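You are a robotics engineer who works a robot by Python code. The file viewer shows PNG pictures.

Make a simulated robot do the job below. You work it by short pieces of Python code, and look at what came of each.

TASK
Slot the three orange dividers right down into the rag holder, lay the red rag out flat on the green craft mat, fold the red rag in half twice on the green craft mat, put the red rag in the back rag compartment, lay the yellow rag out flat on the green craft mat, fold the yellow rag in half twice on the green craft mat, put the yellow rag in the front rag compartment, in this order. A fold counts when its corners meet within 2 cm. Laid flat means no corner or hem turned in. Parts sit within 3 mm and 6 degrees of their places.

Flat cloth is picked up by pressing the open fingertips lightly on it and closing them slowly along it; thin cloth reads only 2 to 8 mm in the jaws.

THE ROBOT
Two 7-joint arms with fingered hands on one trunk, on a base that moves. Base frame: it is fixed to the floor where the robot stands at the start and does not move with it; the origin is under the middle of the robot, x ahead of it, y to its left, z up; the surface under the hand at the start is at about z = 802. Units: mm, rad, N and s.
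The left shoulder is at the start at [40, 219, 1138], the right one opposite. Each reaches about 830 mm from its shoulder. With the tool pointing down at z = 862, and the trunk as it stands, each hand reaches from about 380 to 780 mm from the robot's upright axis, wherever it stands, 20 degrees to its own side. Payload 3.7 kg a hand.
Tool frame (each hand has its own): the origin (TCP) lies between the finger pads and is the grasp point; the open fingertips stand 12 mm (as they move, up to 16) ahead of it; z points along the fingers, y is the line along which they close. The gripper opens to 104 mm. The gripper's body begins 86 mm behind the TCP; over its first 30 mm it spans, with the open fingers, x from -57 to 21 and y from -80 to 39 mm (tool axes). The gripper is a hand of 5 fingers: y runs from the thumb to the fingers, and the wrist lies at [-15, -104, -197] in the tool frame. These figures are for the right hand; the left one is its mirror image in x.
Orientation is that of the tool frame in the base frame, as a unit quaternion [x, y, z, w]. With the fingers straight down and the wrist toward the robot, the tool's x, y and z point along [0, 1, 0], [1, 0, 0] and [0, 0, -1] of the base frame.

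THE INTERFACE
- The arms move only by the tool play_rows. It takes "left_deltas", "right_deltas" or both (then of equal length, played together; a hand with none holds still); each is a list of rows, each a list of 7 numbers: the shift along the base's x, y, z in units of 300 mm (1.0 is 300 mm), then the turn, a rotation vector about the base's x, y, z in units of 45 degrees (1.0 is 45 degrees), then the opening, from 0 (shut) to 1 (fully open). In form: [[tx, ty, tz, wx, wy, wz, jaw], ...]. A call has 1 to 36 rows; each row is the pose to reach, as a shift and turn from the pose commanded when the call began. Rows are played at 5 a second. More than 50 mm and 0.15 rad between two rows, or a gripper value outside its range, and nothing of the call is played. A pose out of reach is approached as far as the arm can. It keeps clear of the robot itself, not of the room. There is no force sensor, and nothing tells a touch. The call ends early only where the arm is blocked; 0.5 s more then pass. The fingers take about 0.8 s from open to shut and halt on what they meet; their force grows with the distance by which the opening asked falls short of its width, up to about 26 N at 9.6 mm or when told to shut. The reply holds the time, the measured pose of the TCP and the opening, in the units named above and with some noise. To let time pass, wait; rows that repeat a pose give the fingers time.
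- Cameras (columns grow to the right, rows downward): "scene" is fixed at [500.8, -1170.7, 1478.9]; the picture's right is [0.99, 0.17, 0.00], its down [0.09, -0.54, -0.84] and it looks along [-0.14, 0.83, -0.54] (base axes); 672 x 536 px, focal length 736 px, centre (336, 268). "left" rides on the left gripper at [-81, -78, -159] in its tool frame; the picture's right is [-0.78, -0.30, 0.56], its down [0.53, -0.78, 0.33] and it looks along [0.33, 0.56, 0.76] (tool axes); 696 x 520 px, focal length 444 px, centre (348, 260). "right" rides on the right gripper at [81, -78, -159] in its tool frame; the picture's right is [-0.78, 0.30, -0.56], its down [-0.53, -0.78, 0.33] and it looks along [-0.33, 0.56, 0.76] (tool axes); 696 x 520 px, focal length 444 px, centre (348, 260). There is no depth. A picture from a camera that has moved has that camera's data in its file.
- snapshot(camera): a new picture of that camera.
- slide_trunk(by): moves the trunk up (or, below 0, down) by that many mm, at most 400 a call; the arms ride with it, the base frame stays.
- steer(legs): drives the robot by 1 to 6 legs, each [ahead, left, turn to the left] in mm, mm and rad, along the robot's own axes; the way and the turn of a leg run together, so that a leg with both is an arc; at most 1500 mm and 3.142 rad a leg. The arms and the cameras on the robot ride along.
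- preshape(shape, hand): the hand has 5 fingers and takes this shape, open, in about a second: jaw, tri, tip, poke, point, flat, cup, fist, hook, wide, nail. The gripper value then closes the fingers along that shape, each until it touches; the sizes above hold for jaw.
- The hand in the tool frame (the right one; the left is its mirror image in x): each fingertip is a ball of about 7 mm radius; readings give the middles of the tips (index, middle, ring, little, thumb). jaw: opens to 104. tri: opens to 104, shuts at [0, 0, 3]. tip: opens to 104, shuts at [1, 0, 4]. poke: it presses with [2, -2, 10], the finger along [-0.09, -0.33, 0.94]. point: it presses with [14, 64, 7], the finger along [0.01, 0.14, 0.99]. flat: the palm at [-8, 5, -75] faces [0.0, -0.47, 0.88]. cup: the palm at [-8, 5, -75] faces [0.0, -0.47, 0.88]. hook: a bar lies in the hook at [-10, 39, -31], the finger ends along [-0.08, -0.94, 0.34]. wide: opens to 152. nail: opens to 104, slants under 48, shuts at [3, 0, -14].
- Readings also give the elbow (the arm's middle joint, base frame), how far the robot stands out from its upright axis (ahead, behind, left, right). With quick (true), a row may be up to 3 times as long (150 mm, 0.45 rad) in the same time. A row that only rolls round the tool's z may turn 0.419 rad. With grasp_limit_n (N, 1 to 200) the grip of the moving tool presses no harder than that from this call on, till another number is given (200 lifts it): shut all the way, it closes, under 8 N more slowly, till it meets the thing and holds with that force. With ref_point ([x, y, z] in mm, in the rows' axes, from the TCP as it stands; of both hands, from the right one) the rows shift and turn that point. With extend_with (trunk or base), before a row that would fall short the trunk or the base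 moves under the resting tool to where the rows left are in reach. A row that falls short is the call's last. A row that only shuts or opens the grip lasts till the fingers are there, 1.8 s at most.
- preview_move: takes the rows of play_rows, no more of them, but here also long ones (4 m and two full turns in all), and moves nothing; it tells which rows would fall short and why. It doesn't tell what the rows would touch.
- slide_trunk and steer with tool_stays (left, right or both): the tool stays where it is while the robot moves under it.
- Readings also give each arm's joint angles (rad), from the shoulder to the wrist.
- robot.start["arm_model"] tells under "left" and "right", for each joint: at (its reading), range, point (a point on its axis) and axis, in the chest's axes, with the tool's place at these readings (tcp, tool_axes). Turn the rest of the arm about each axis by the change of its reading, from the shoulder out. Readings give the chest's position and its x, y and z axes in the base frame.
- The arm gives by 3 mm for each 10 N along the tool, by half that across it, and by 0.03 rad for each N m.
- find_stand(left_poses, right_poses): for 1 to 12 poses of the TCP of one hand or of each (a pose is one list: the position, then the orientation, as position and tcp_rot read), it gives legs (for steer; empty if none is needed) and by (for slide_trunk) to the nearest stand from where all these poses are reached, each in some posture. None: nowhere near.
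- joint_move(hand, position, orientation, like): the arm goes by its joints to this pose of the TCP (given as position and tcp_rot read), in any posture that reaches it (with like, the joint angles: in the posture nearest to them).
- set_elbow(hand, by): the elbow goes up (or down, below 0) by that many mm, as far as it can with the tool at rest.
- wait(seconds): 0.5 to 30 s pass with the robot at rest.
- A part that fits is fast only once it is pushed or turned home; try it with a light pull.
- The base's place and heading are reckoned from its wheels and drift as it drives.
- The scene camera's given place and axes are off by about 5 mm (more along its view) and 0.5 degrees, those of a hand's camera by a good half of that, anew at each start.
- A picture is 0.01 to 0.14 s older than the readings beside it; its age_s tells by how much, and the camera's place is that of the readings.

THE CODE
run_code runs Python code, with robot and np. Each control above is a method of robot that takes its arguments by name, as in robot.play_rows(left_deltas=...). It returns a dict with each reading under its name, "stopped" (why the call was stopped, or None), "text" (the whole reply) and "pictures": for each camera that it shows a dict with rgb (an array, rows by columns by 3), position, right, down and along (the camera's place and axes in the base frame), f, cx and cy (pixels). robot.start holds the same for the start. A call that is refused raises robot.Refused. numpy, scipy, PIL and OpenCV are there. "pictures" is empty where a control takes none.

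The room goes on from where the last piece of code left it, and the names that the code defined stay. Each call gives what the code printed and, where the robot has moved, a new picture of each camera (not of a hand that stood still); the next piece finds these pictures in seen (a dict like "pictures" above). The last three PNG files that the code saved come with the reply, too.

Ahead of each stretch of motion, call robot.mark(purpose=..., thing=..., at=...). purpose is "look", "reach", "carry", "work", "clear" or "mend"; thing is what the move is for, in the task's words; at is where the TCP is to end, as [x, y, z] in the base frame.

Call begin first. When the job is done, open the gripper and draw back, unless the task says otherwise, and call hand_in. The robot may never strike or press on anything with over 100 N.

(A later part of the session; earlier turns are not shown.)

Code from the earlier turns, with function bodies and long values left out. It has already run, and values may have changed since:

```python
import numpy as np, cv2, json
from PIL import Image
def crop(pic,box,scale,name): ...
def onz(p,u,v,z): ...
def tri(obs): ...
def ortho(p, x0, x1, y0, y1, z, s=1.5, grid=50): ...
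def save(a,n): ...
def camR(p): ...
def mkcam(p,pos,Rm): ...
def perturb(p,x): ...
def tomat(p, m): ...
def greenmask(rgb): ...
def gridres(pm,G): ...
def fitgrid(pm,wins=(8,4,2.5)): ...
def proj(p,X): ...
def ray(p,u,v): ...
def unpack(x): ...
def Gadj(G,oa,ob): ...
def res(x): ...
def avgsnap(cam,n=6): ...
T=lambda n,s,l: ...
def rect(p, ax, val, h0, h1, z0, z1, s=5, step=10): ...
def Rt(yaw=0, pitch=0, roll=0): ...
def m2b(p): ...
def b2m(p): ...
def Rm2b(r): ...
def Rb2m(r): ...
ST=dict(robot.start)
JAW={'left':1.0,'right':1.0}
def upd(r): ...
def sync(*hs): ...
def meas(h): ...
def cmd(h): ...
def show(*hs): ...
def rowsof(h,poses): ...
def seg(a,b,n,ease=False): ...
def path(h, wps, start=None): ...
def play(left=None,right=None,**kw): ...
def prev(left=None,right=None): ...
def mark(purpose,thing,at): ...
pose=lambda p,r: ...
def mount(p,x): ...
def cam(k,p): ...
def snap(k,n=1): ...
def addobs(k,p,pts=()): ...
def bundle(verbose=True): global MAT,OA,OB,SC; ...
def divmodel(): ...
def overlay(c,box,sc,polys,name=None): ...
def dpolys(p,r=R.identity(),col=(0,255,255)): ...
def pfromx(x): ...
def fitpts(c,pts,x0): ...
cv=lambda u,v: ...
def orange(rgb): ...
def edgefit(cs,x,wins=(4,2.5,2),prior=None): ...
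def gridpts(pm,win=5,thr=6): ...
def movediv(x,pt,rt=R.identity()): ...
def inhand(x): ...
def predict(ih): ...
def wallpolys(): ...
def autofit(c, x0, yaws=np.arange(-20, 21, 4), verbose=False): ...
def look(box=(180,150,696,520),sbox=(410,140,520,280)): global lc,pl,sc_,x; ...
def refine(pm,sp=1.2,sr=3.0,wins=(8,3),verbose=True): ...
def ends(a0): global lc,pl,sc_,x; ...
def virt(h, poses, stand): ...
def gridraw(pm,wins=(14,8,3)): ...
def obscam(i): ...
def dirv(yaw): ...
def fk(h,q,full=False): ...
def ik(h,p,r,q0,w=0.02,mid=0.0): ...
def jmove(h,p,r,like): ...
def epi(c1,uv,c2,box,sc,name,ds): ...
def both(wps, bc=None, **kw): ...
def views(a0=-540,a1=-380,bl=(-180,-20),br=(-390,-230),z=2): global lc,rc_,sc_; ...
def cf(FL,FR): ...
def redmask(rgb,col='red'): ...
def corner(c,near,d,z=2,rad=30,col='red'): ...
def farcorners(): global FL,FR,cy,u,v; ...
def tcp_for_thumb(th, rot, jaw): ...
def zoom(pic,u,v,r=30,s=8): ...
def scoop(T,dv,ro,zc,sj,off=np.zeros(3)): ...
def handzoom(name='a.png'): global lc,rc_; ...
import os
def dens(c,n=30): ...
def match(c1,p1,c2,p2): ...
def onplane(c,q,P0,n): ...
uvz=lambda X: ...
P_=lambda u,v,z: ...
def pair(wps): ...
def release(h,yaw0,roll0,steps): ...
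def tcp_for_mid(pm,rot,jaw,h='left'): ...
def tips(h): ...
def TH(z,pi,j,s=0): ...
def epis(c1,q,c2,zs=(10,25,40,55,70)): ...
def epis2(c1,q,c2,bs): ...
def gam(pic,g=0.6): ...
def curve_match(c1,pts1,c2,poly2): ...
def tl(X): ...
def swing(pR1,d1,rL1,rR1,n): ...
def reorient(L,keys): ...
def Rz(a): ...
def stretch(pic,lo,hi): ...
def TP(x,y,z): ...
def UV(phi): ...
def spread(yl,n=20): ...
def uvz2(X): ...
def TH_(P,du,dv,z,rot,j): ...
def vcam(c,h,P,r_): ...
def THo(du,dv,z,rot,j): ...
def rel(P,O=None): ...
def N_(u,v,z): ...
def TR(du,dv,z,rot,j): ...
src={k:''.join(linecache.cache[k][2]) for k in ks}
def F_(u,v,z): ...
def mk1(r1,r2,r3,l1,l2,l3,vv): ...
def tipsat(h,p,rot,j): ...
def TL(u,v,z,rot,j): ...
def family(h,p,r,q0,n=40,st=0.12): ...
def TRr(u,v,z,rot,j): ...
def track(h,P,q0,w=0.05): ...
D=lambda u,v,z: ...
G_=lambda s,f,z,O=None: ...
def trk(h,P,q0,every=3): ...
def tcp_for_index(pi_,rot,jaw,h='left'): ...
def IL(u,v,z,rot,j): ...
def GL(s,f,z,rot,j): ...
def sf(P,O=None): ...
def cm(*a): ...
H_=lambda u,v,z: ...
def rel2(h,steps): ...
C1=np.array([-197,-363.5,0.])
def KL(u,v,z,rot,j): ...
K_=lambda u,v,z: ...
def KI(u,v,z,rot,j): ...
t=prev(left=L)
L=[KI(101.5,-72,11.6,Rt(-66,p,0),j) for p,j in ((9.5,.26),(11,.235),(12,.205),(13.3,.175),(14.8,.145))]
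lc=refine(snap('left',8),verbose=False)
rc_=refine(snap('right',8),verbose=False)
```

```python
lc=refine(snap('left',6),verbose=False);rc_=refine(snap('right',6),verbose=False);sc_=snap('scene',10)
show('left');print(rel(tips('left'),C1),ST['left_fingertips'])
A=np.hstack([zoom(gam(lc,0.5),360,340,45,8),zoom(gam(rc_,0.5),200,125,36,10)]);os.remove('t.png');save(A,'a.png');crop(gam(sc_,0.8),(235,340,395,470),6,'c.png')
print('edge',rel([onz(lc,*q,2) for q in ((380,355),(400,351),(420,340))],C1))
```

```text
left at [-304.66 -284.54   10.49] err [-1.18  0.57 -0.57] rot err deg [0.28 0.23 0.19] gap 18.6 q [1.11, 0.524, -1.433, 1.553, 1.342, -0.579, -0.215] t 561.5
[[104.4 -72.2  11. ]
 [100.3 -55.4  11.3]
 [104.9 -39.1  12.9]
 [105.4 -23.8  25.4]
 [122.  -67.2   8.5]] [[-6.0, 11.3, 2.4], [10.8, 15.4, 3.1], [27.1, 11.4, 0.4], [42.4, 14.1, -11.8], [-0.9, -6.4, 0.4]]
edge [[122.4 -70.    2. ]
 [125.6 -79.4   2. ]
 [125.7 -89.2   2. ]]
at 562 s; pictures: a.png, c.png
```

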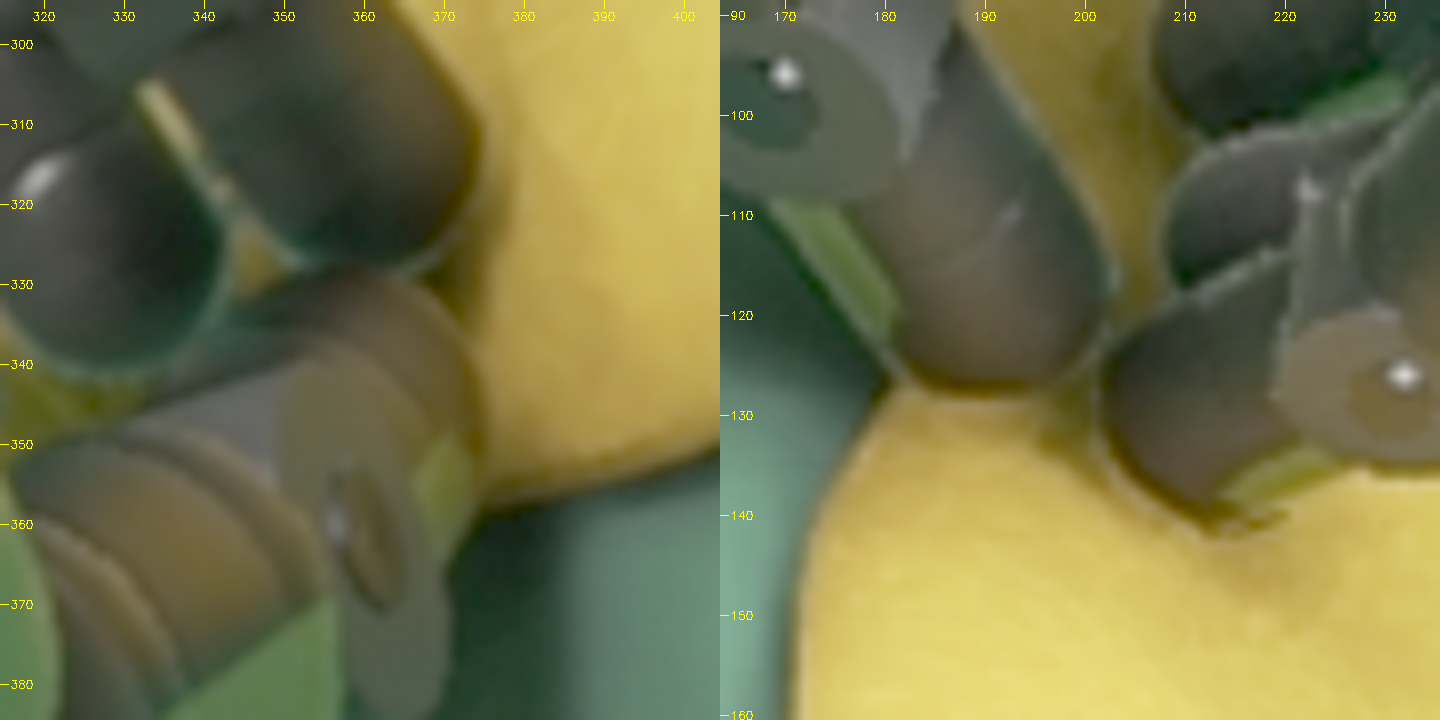

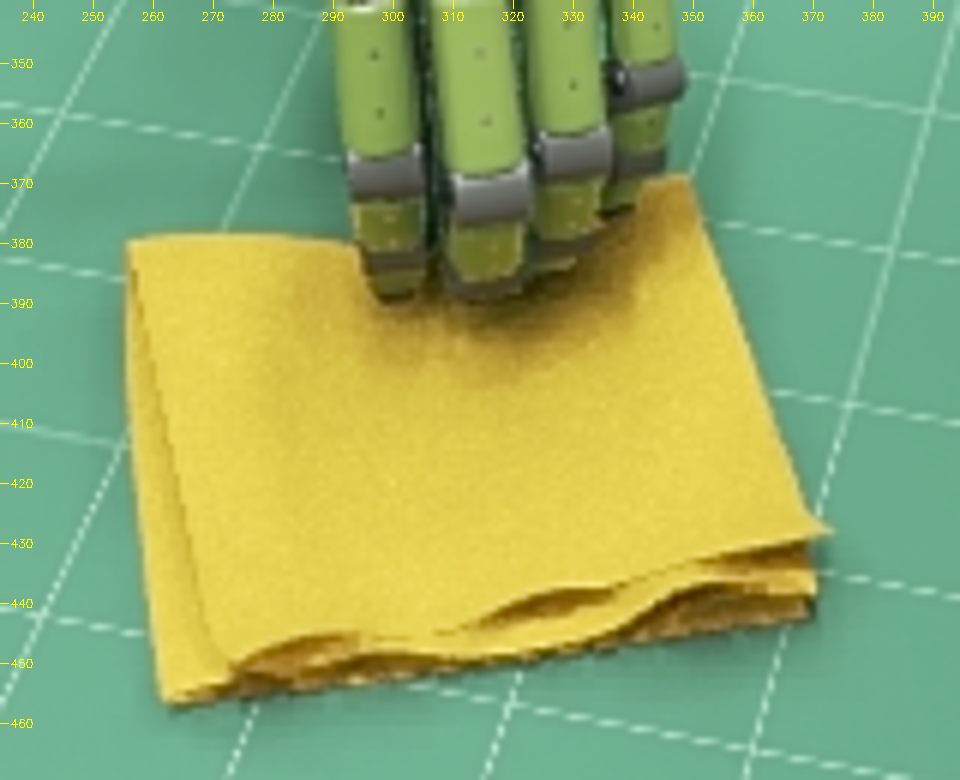

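```python
offL=np.array([1.2,-1.0,0.0]);offR=np.array([1.2,0.5,0.0])
p0,r0=cmd('left');rU=Rt(-74,22,-9)
PL=path('left',[(p0+[0,0,12],r0,0.16,6),(*KL(152,-38,26,rU,0.3),14)])
rF=Rt(-10,22,2);dF=dirv(-10);nF=dirv(80)
CN=K_(127,-130.5,0)
pre=(tcp_for_thumb(CN+4*nF-22*dF+[0,0,17],rF,0.25)+offR,rF,0.25)
PR=seg((*cmd('right'),JAW['right']),pre,len(PL)+1,True)
t=prev(left=PL,right=PR);print(len(PL),t[:200])
if t.startswith('every'):
    mark('mend','yellow rag',pre[0]);play(left=PL,right=PR);show()
    lc=refine(snap('left',8),verbose=False);rc_=refine(snap('right',8),verbose=False);sc_=snap('scene',12)
    crop(gam(lc,0.6),(380,180,660,400),3.5,'a.png');crop(gam(rc_,0.6),(200,200,440,420),4,'b.png');print(rel(tips('right'),C1))
```

```text
5 every row is in reach
left fingertips at the last pose, as now bent (base frame): [[357.0, -426.0, 843.0], [374.0, -426.0, 842.0], [389.0, -421.0, 841.0], [405.0, -416.0, 850.0], [359.0, -411.0, 840.0
left at [-286.94 -261.07   35.69] err [-0.76  0.06 -1.44] rot err deg [ 0.16 -0.2   0.1 ] gap 32.8 q [1.035, 0.499, -1.197, 1.288, 1.963, -0.833, -0.918] t 564.3
right at [-370.66 -297.85   26.09] err [-1.25 -2.24 -1.09] rot err deg [-0.18  0.32  0.32] gap 27.5 q [1.145, 0.377, -1.765, 2.075, 0.072, -1.791, 1.861] t 564.3
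[[ 124.5 -112.3   29.9]
 [ 110.8 -120.8   29.9]
 [  97.4 -131.7   32.6]
 [  85.5 -141.2   44.6]
 [ 140.4 -146.9   16.8]]
at 564 s; pictures: scene, right, left, a.png, b.png
```

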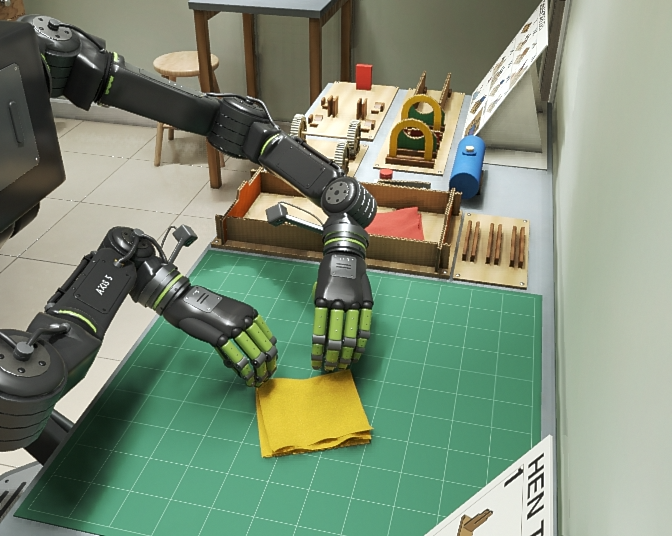

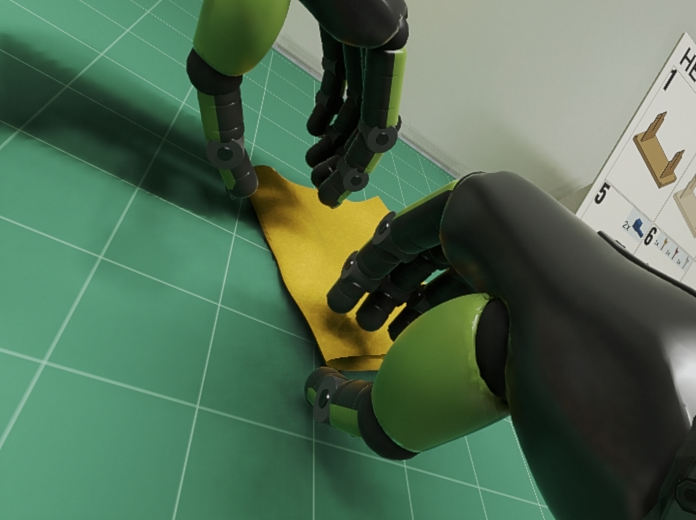

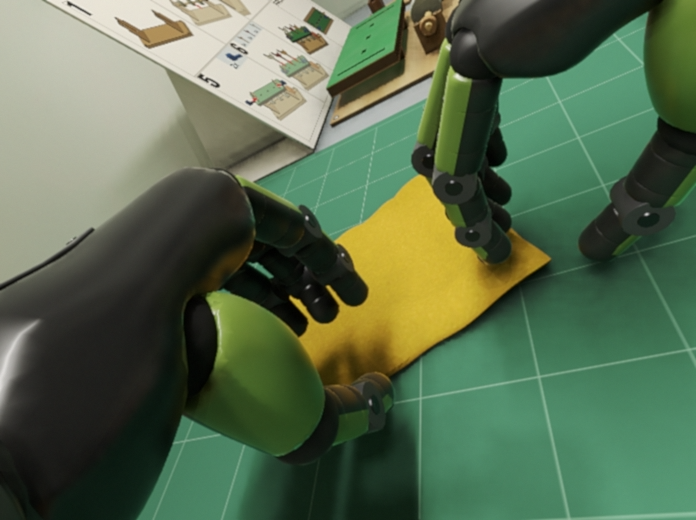

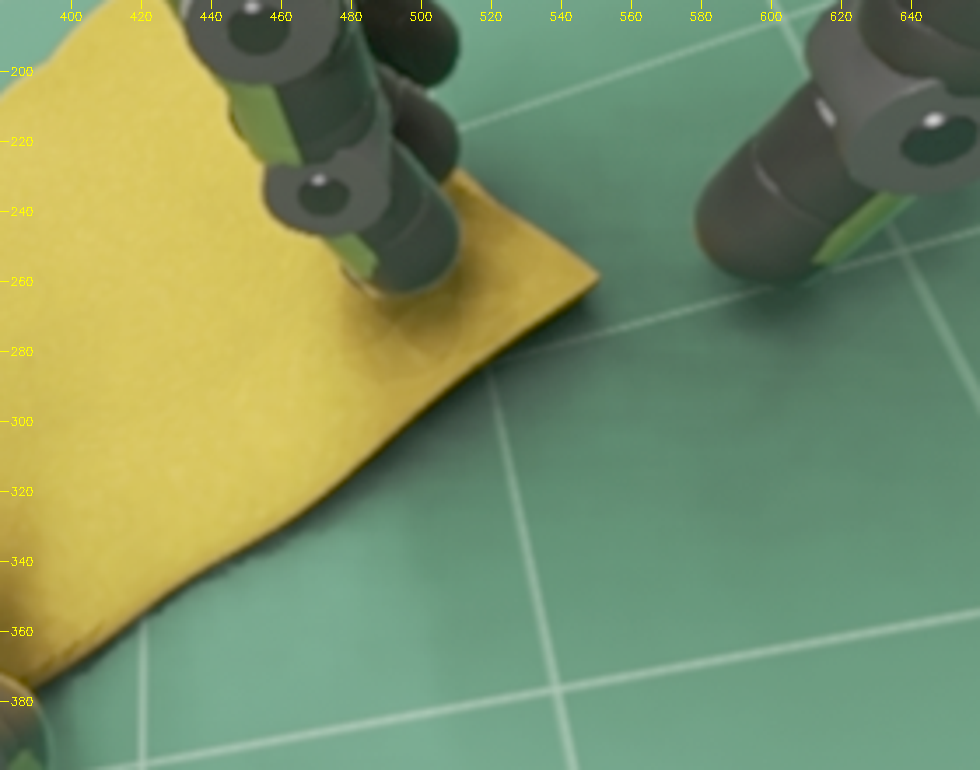

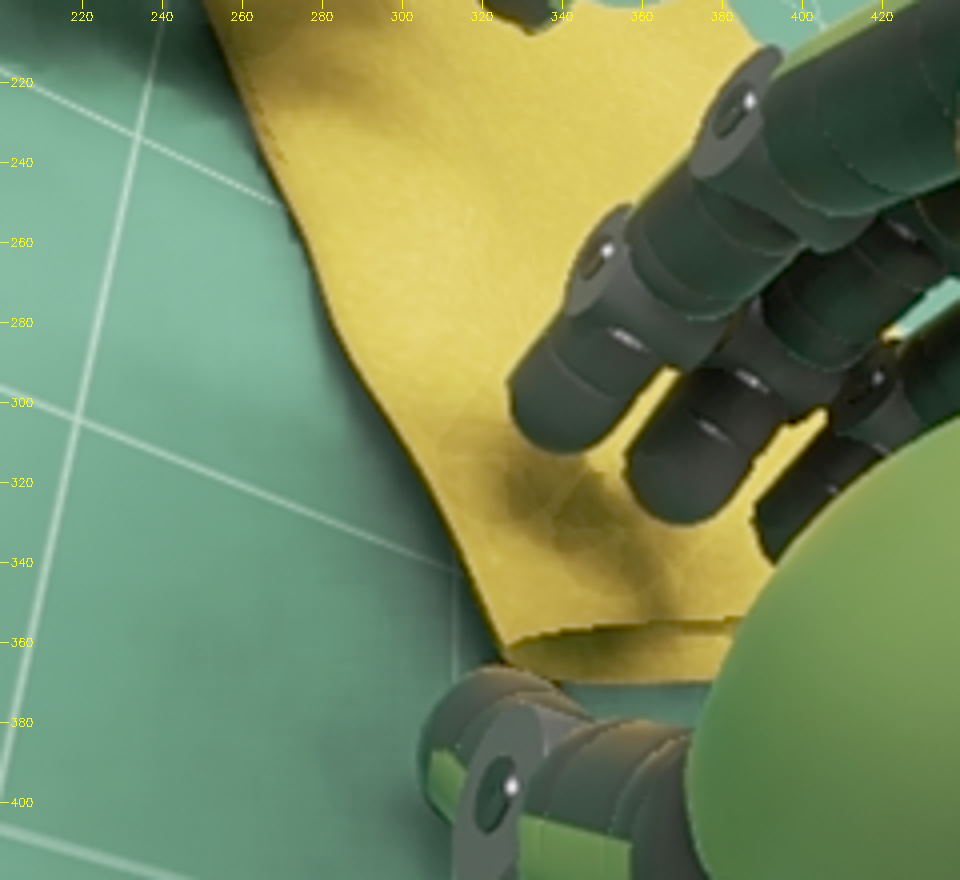

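```python
X=tri([(lc,551,259),(rc_,326,362)]);print('near end',X[0],rel(X[0],C1),X[1])
H,e=cm(lc,[(535,271),(515,286),(495,304),(470,324),(440,341),(410,361)],rc_,[(326,362),(318,346),(309,326),(297,305),(284,285),(275,258),(264,236),(250,200)]);print(rel(H,C1),e)
```

```text
near end [-366.6 -300.6    9.3] [ 126.4 -129.4    9.3] [0.1, 0.1]
[[ 127.7 -120.5    9.6]
 [ 130.5 -109.    11.3]
 [ 133.5  -97.2   11.6]
 [ 129.8  -83.8    5.3]
 [ 110.4  -67.5  -15. ]
 [ 120.8  -50.3   -4.3]] ['0.0', '0.0', '0.0', '0.0', '0.0', '0.0']
at 564 s; pictures: none, as the robot has not moved
```

```python
offL=np.array([1.2,-0.8,-0.4])
rV=Rt(-66,6.5,0)
PL=path('left',[(*KI(89,-70,27,Rt(-67,10,-1),0.36),14),(*KI(88,-71,15.5,rV,0.36),6)])
PR=path('right',[(cmd('right')[0]+[-22,-10,16],Rt(-8,20,2),0.3,25),(np.array([-440,-395,72.]),Rt(2,10,0),0.35,32)])
t=prev(left=PL,right=PR);print(len(PL),len(PR),t[:100])
if t.startswith('every'):
    mark('reach','yellow rag',PL[-1][0]);play(left=PL,right=PR);show()
    lc=refine(snap('left',8),verbose=False);rc_=refine(snap('right',8),verbose=False)
    crop(gam(lc,0.6),(280,230,530,440),4,'a.png');crop(gam(rc_,0.6),(120,30,310,220),5,'b.png');print(rel(tips('left'),C1))
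```

```text
5 6 every row is in reach
left fingertips at the last pose, as now bent (base frame): [[346.0, -462.0, 8
left at [-303.57 -285.77   15.79] err [-2.03  0.85 -0.07] rot err deg [ 0.35 -0.06 -0.04] gap 38.7 q [1.241, 0.459, -1.545, 1.508, 1.363, -0.681, -0.12] t 566.1
right at [-440.18 -396.44   71.79] err [-0.18 -1.44 -0.21] rot err deg [0.07 0.03 0.53] gap 37.0 q [1.271, 0.867, -1.703, 2.506, 0.346, -1.562, 1.635] t 566.1
[[ 88.1 -72.4  14.4]
 [ 87.7 -54.9  14.9]
 [ 89.  -37.9  18.4]
 [ 88.4 -22.6  30.4]
 [139.8 -65.7  11. ]]
at 566 s; pictures: scene, right, left, a.png, b.png
```

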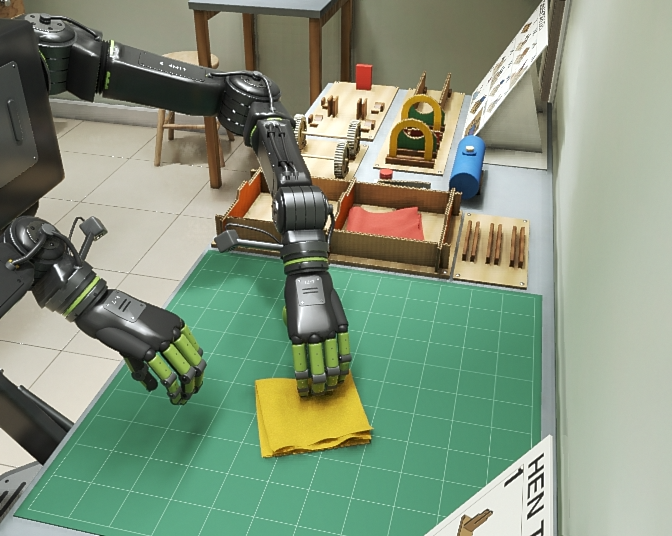

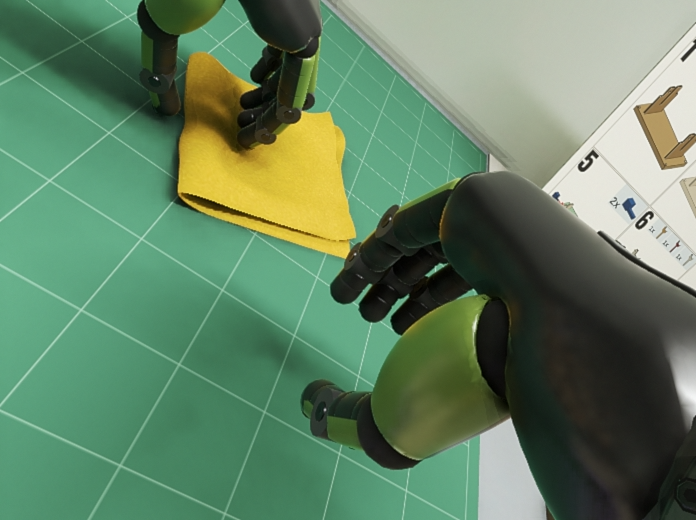

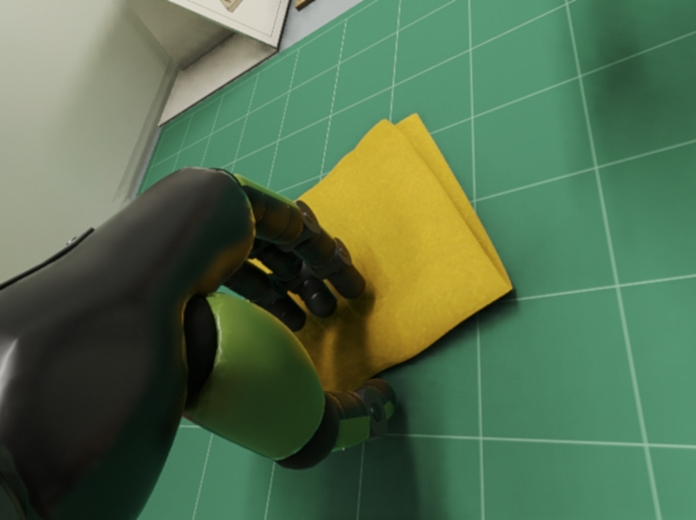

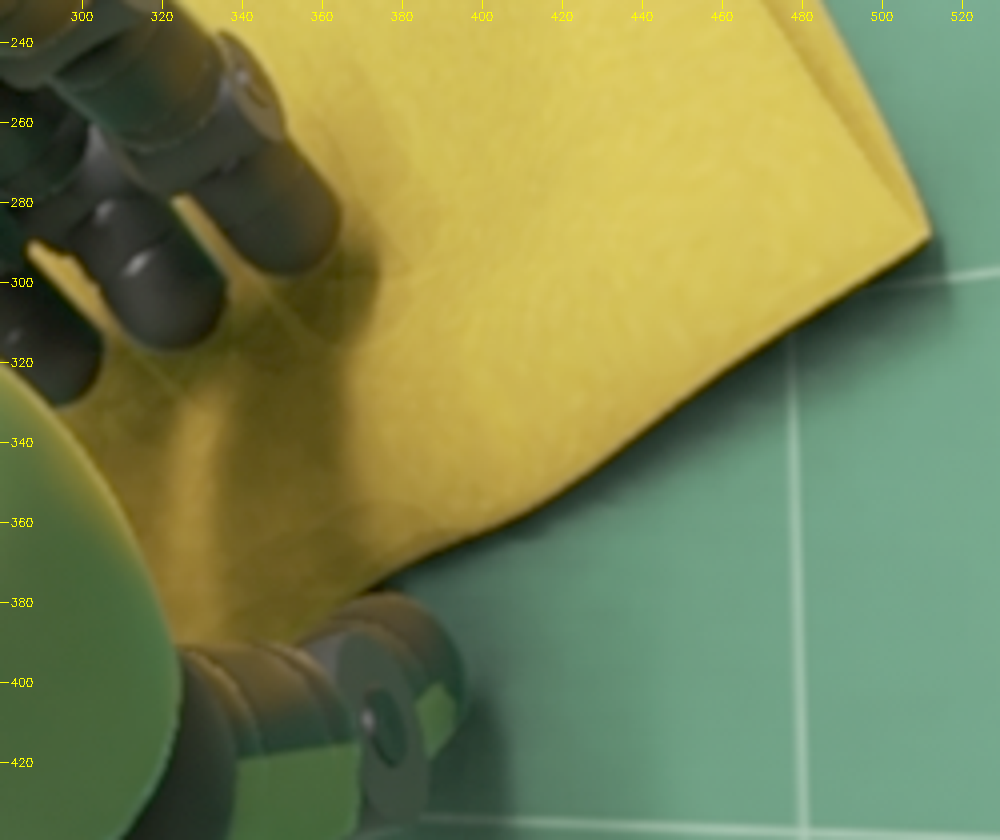

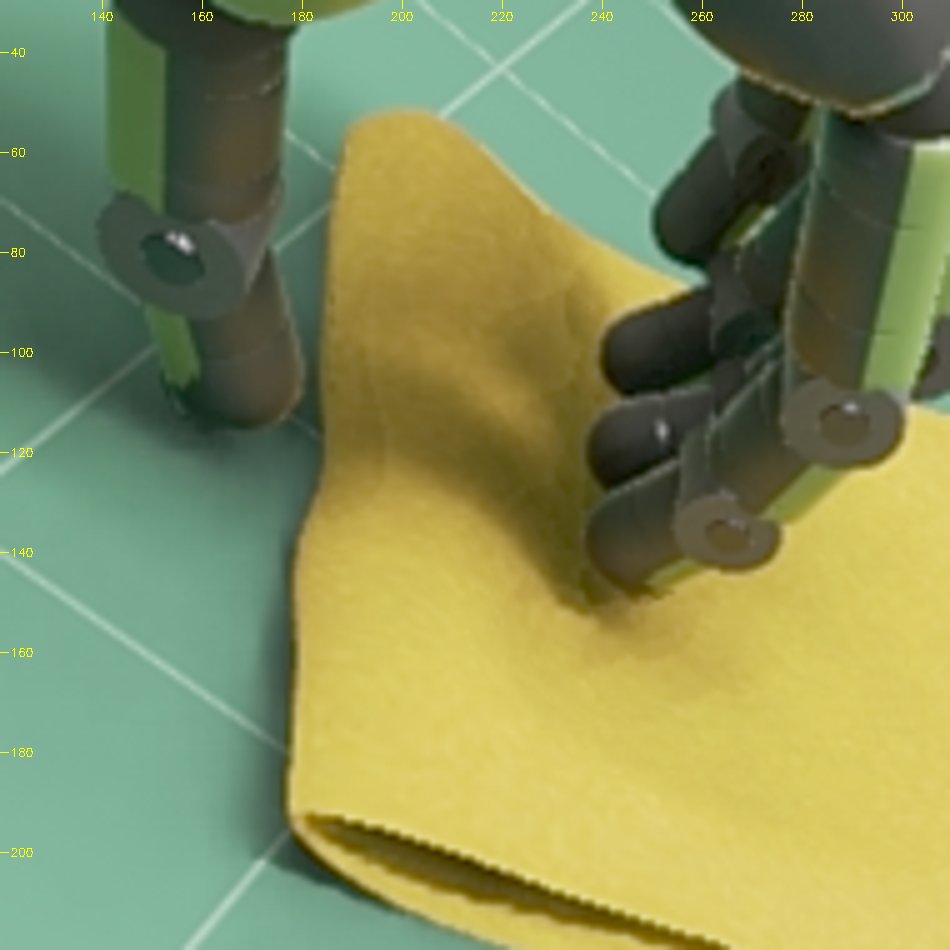

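```python
L=[KI(88,-71,12.6,Rt(-66,p,0),j) for p,j in ((7,.36),(7,.36),(7.7,.32),(8.4,.28),(9.3,.24),(10.4,.20),(11.5,.165))]
play(left=L);show('left');print(rel(tips('left'),C1),ST['left_fingertips'])
lc=refine(snap('left',4),verbose=False);rc_=refine(snap('right',6),verbose=False);sc_=snap('scene',10)
crop(gam(lc,0.6),(280,230,530,440),4,'a.png');crop(gam(rc_,0.6),(130,30,320,220),5,'b.png');crop(gam(sc_,0.8),(235,340,395,470),6,'c.png')
```

```text
left at [-299.02 -294.35   13.79] err [-1.54  1.37  1.07] rot err deg [ 0.21 -0.04  0.04] gap 19.4 q [1.196, 0.468, -1.518, 1.501, 1.367, -0.592, -0.168] t 567.9
[[ 87.6 -71.1  13. ]
 [ 88.3 -54.   13.8]
 [ 91.1 -37.7  15.3]
 [ 91.8 -22.8  28.4]
 [118.4 -64.2   9.3]] [[-6.1, 16.6, 4.1], [11.0, 16.0, 3.2], [27.4, 13.6, 1.2], [42.3, 15.5, -11.7], [0.9, -14.3, 1.7]]
at 568 s; pictures: scene, left, a.png, b.png, c.png
```

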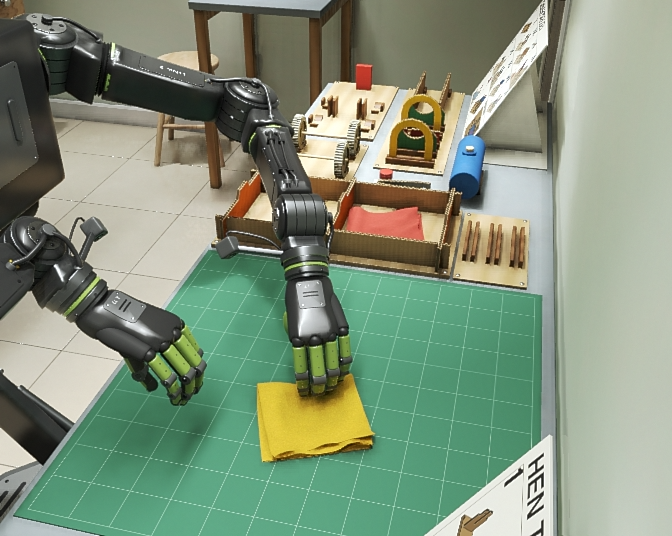

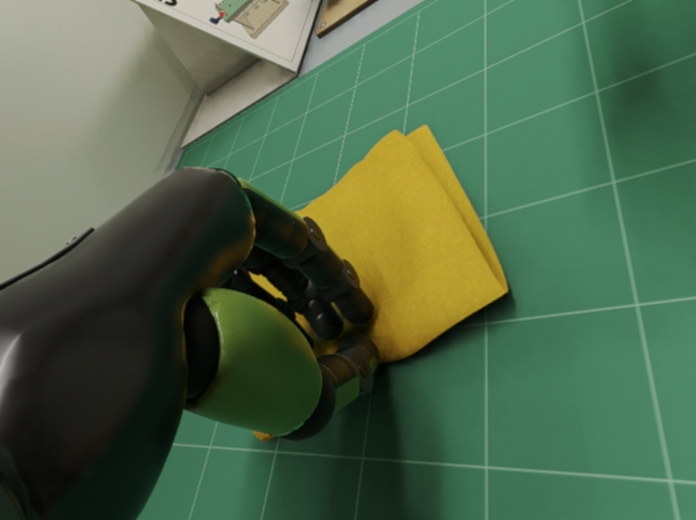

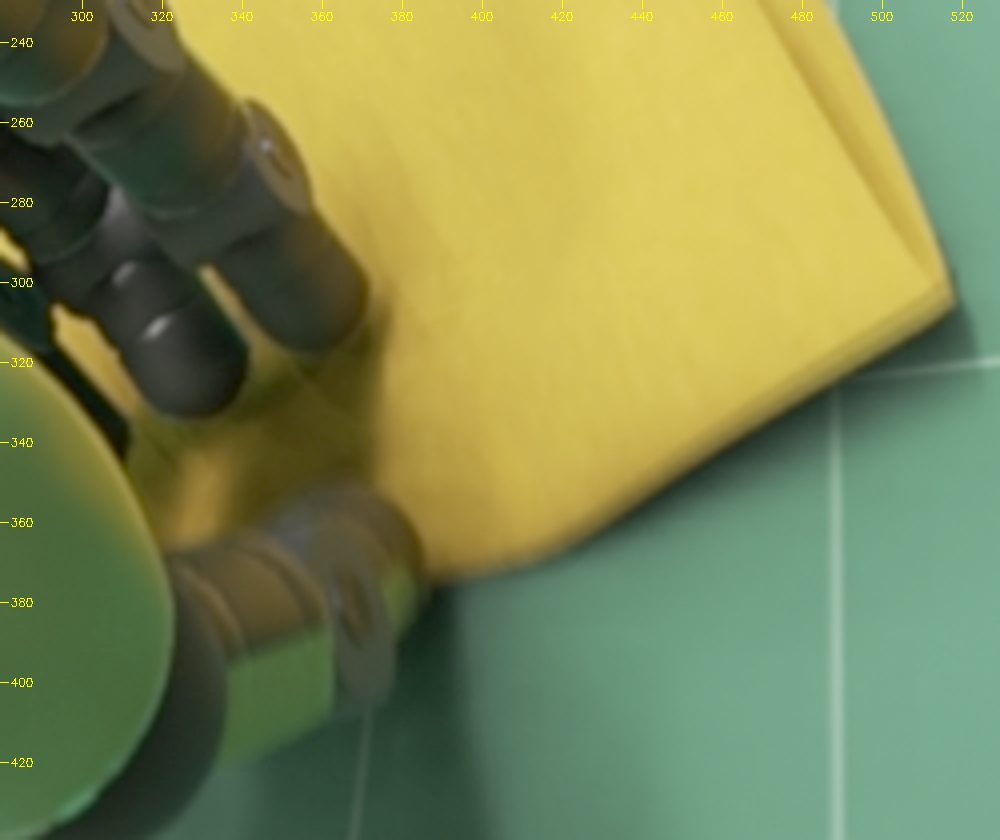

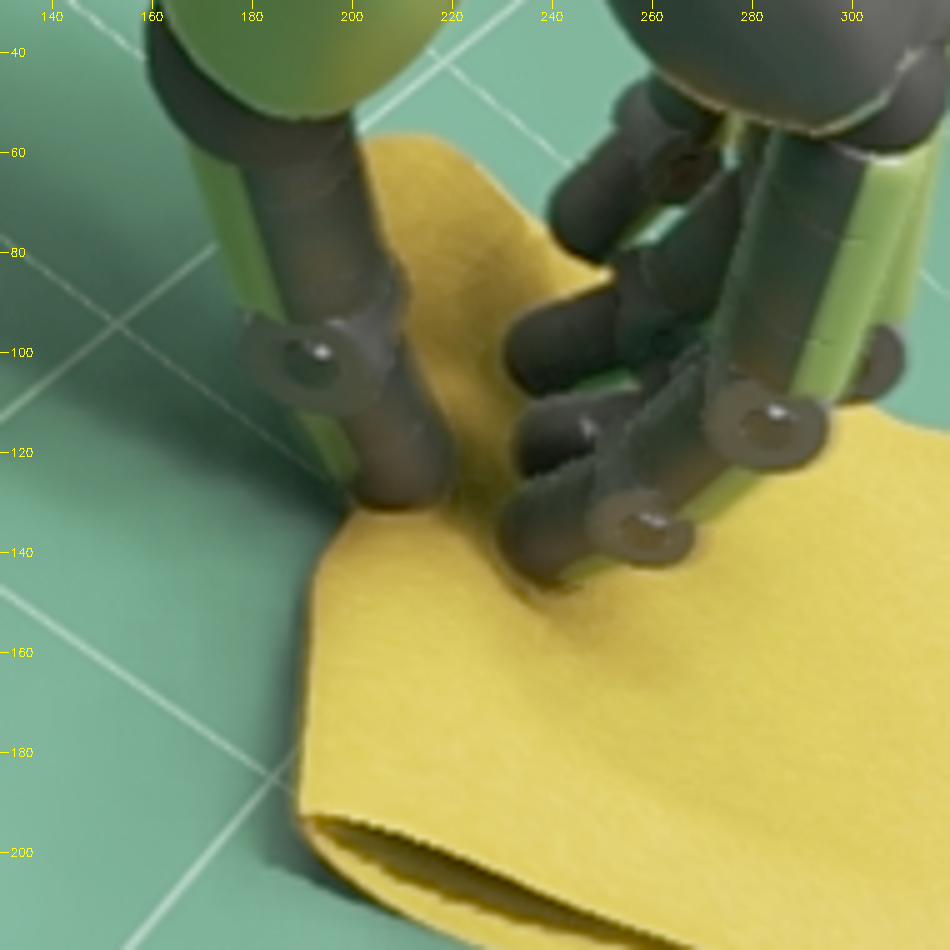

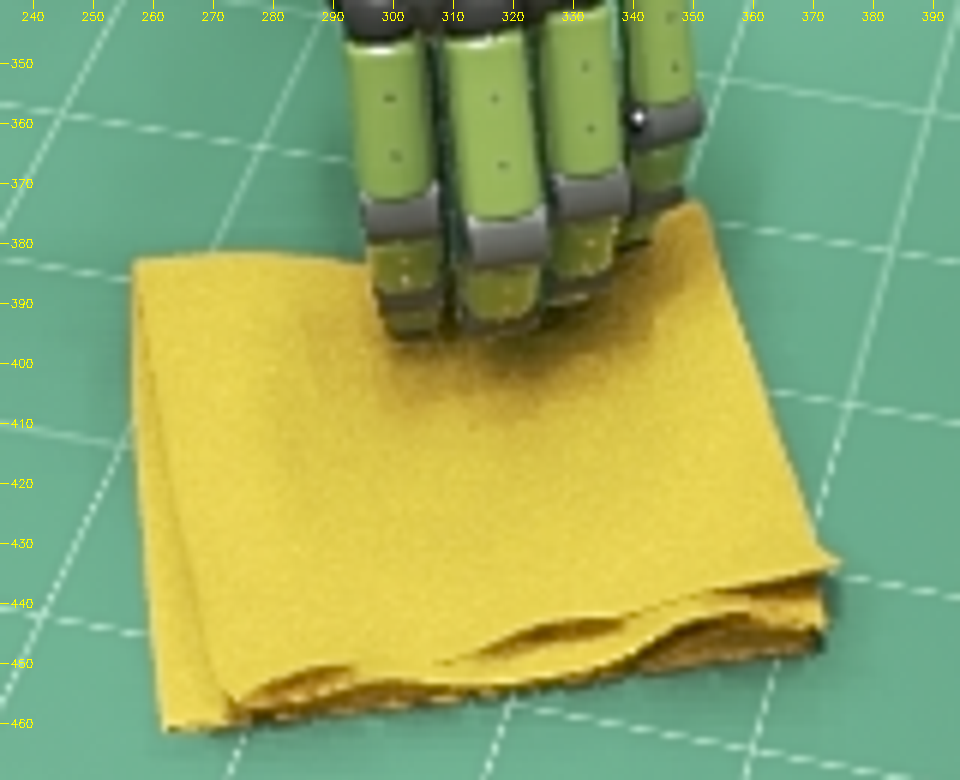

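```python
show()
print(rel(tips('left'),C1))
lc=snap('left',4);rc_=snap('right',4);sc_=snap('scene',4)
Image.fromarray(gam(lc,0.8)['rgb']).resize((1392,1040),Image.BICUBIC).save('a.png')
Image.fromarray(gam(rc_,0.8)['rgb']).resize((1392,1040),Image.BICUBIC).save('b.png')
Image.fromarray(sc_['rgb']).resize((1344,1072),Image.BICUBIC).save('c.png')
ks=sorted(src.keys(),key=lambda s:int(s[4:]))
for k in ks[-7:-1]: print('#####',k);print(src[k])
```

```text
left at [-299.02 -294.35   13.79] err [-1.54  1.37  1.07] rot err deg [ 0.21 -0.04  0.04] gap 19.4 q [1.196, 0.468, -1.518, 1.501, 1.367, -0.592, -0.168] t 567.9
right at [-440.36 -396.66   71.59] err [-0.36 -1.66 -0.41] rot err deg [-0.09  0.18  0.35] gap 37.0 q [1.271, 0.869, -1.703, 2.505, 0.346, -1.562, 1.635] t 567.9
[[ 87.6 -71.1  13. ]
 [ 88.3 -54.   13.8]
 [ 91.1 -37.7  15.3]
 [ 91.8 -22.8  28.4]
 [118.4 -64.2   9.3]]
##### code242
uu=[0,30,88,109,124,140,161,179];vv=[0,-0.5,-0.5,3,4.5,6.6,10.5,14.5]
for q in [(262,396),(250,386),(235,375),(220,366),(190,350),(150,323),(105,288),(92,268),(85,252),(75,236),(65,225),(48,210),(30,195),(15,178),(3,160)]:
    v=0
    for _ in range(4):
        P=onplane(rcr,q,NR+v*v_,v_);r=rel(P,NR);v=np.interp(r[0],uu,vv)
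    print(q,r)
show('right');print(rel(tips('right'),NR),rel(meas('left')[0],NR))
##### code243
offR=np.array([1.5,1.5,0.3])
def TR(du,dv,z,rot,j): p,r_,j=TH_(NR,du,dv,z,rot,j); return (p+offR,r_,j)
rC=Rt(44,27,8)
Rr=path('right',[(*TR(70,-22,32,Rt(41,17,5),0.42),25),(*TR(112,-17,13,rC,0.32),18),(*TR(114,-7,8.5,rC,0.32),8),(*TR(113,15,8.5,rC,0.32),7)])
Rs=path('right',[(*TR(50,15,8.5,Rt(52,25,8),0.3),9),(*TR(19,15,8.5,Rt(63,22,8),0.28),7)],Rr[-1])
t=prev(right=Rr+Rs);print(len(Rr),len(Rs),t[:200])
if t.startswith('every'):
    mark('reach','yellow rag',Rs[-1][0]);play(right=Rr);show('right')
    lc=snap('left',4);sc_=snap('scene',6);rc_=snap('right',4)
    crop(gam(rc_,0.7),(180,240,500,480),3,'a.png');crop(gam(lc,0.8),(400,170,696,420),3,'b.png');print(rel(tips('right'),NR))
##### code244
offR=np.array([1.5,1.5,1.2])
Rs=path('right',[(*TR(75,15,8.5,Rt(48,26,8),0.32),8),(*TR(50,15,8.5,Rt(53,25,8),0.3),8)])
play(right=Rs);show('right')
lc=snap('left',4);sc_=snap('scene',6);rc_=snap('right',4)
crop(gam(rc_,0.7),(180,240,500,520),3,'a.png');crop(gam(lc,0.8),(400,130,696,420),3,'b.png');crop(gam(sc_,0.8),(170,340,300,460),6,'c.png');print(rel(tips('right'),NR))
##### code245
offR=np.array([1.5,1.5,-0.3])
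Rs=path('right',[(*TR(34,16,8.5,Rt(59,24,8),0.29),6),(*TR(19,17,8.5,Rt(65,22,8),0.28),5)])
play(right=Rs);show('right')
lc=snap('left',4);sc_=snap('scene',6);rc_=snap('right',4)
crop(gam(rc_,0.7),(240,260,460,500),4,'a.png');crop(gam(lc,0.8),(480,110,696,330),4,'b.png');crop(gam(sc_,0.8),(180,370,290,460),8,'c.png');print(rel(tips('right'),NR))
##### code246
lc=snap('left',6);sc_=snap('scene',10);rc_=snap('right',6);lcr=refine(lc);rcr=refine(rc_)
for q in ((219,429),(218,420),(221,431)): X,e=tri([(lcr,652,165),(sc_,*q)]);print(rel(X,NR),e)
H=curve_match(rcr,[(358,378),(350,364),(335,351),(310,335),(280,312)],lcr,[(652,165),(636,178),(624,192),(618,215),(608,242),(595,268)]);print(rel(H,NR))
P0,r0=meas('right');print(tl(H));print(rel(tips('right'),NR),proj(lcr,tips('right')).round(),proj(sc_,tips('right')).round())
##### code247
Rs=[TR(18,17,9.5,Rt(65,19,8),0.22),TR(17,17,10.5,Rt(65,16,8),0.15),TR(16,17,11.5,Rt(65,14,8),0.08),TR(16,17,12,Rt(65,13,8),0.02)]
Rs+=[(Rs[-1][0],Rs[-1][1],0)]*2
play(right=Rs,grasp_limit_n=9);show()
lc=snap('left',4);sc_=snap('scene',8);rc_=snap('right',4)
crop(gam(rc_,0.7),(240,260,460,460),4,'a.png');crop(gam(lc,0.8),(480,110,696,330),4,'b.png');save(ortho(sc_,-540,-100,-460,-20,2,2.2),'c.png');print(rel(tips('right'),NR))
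at 568 s; pictures: a.png, b.png, c.png
```

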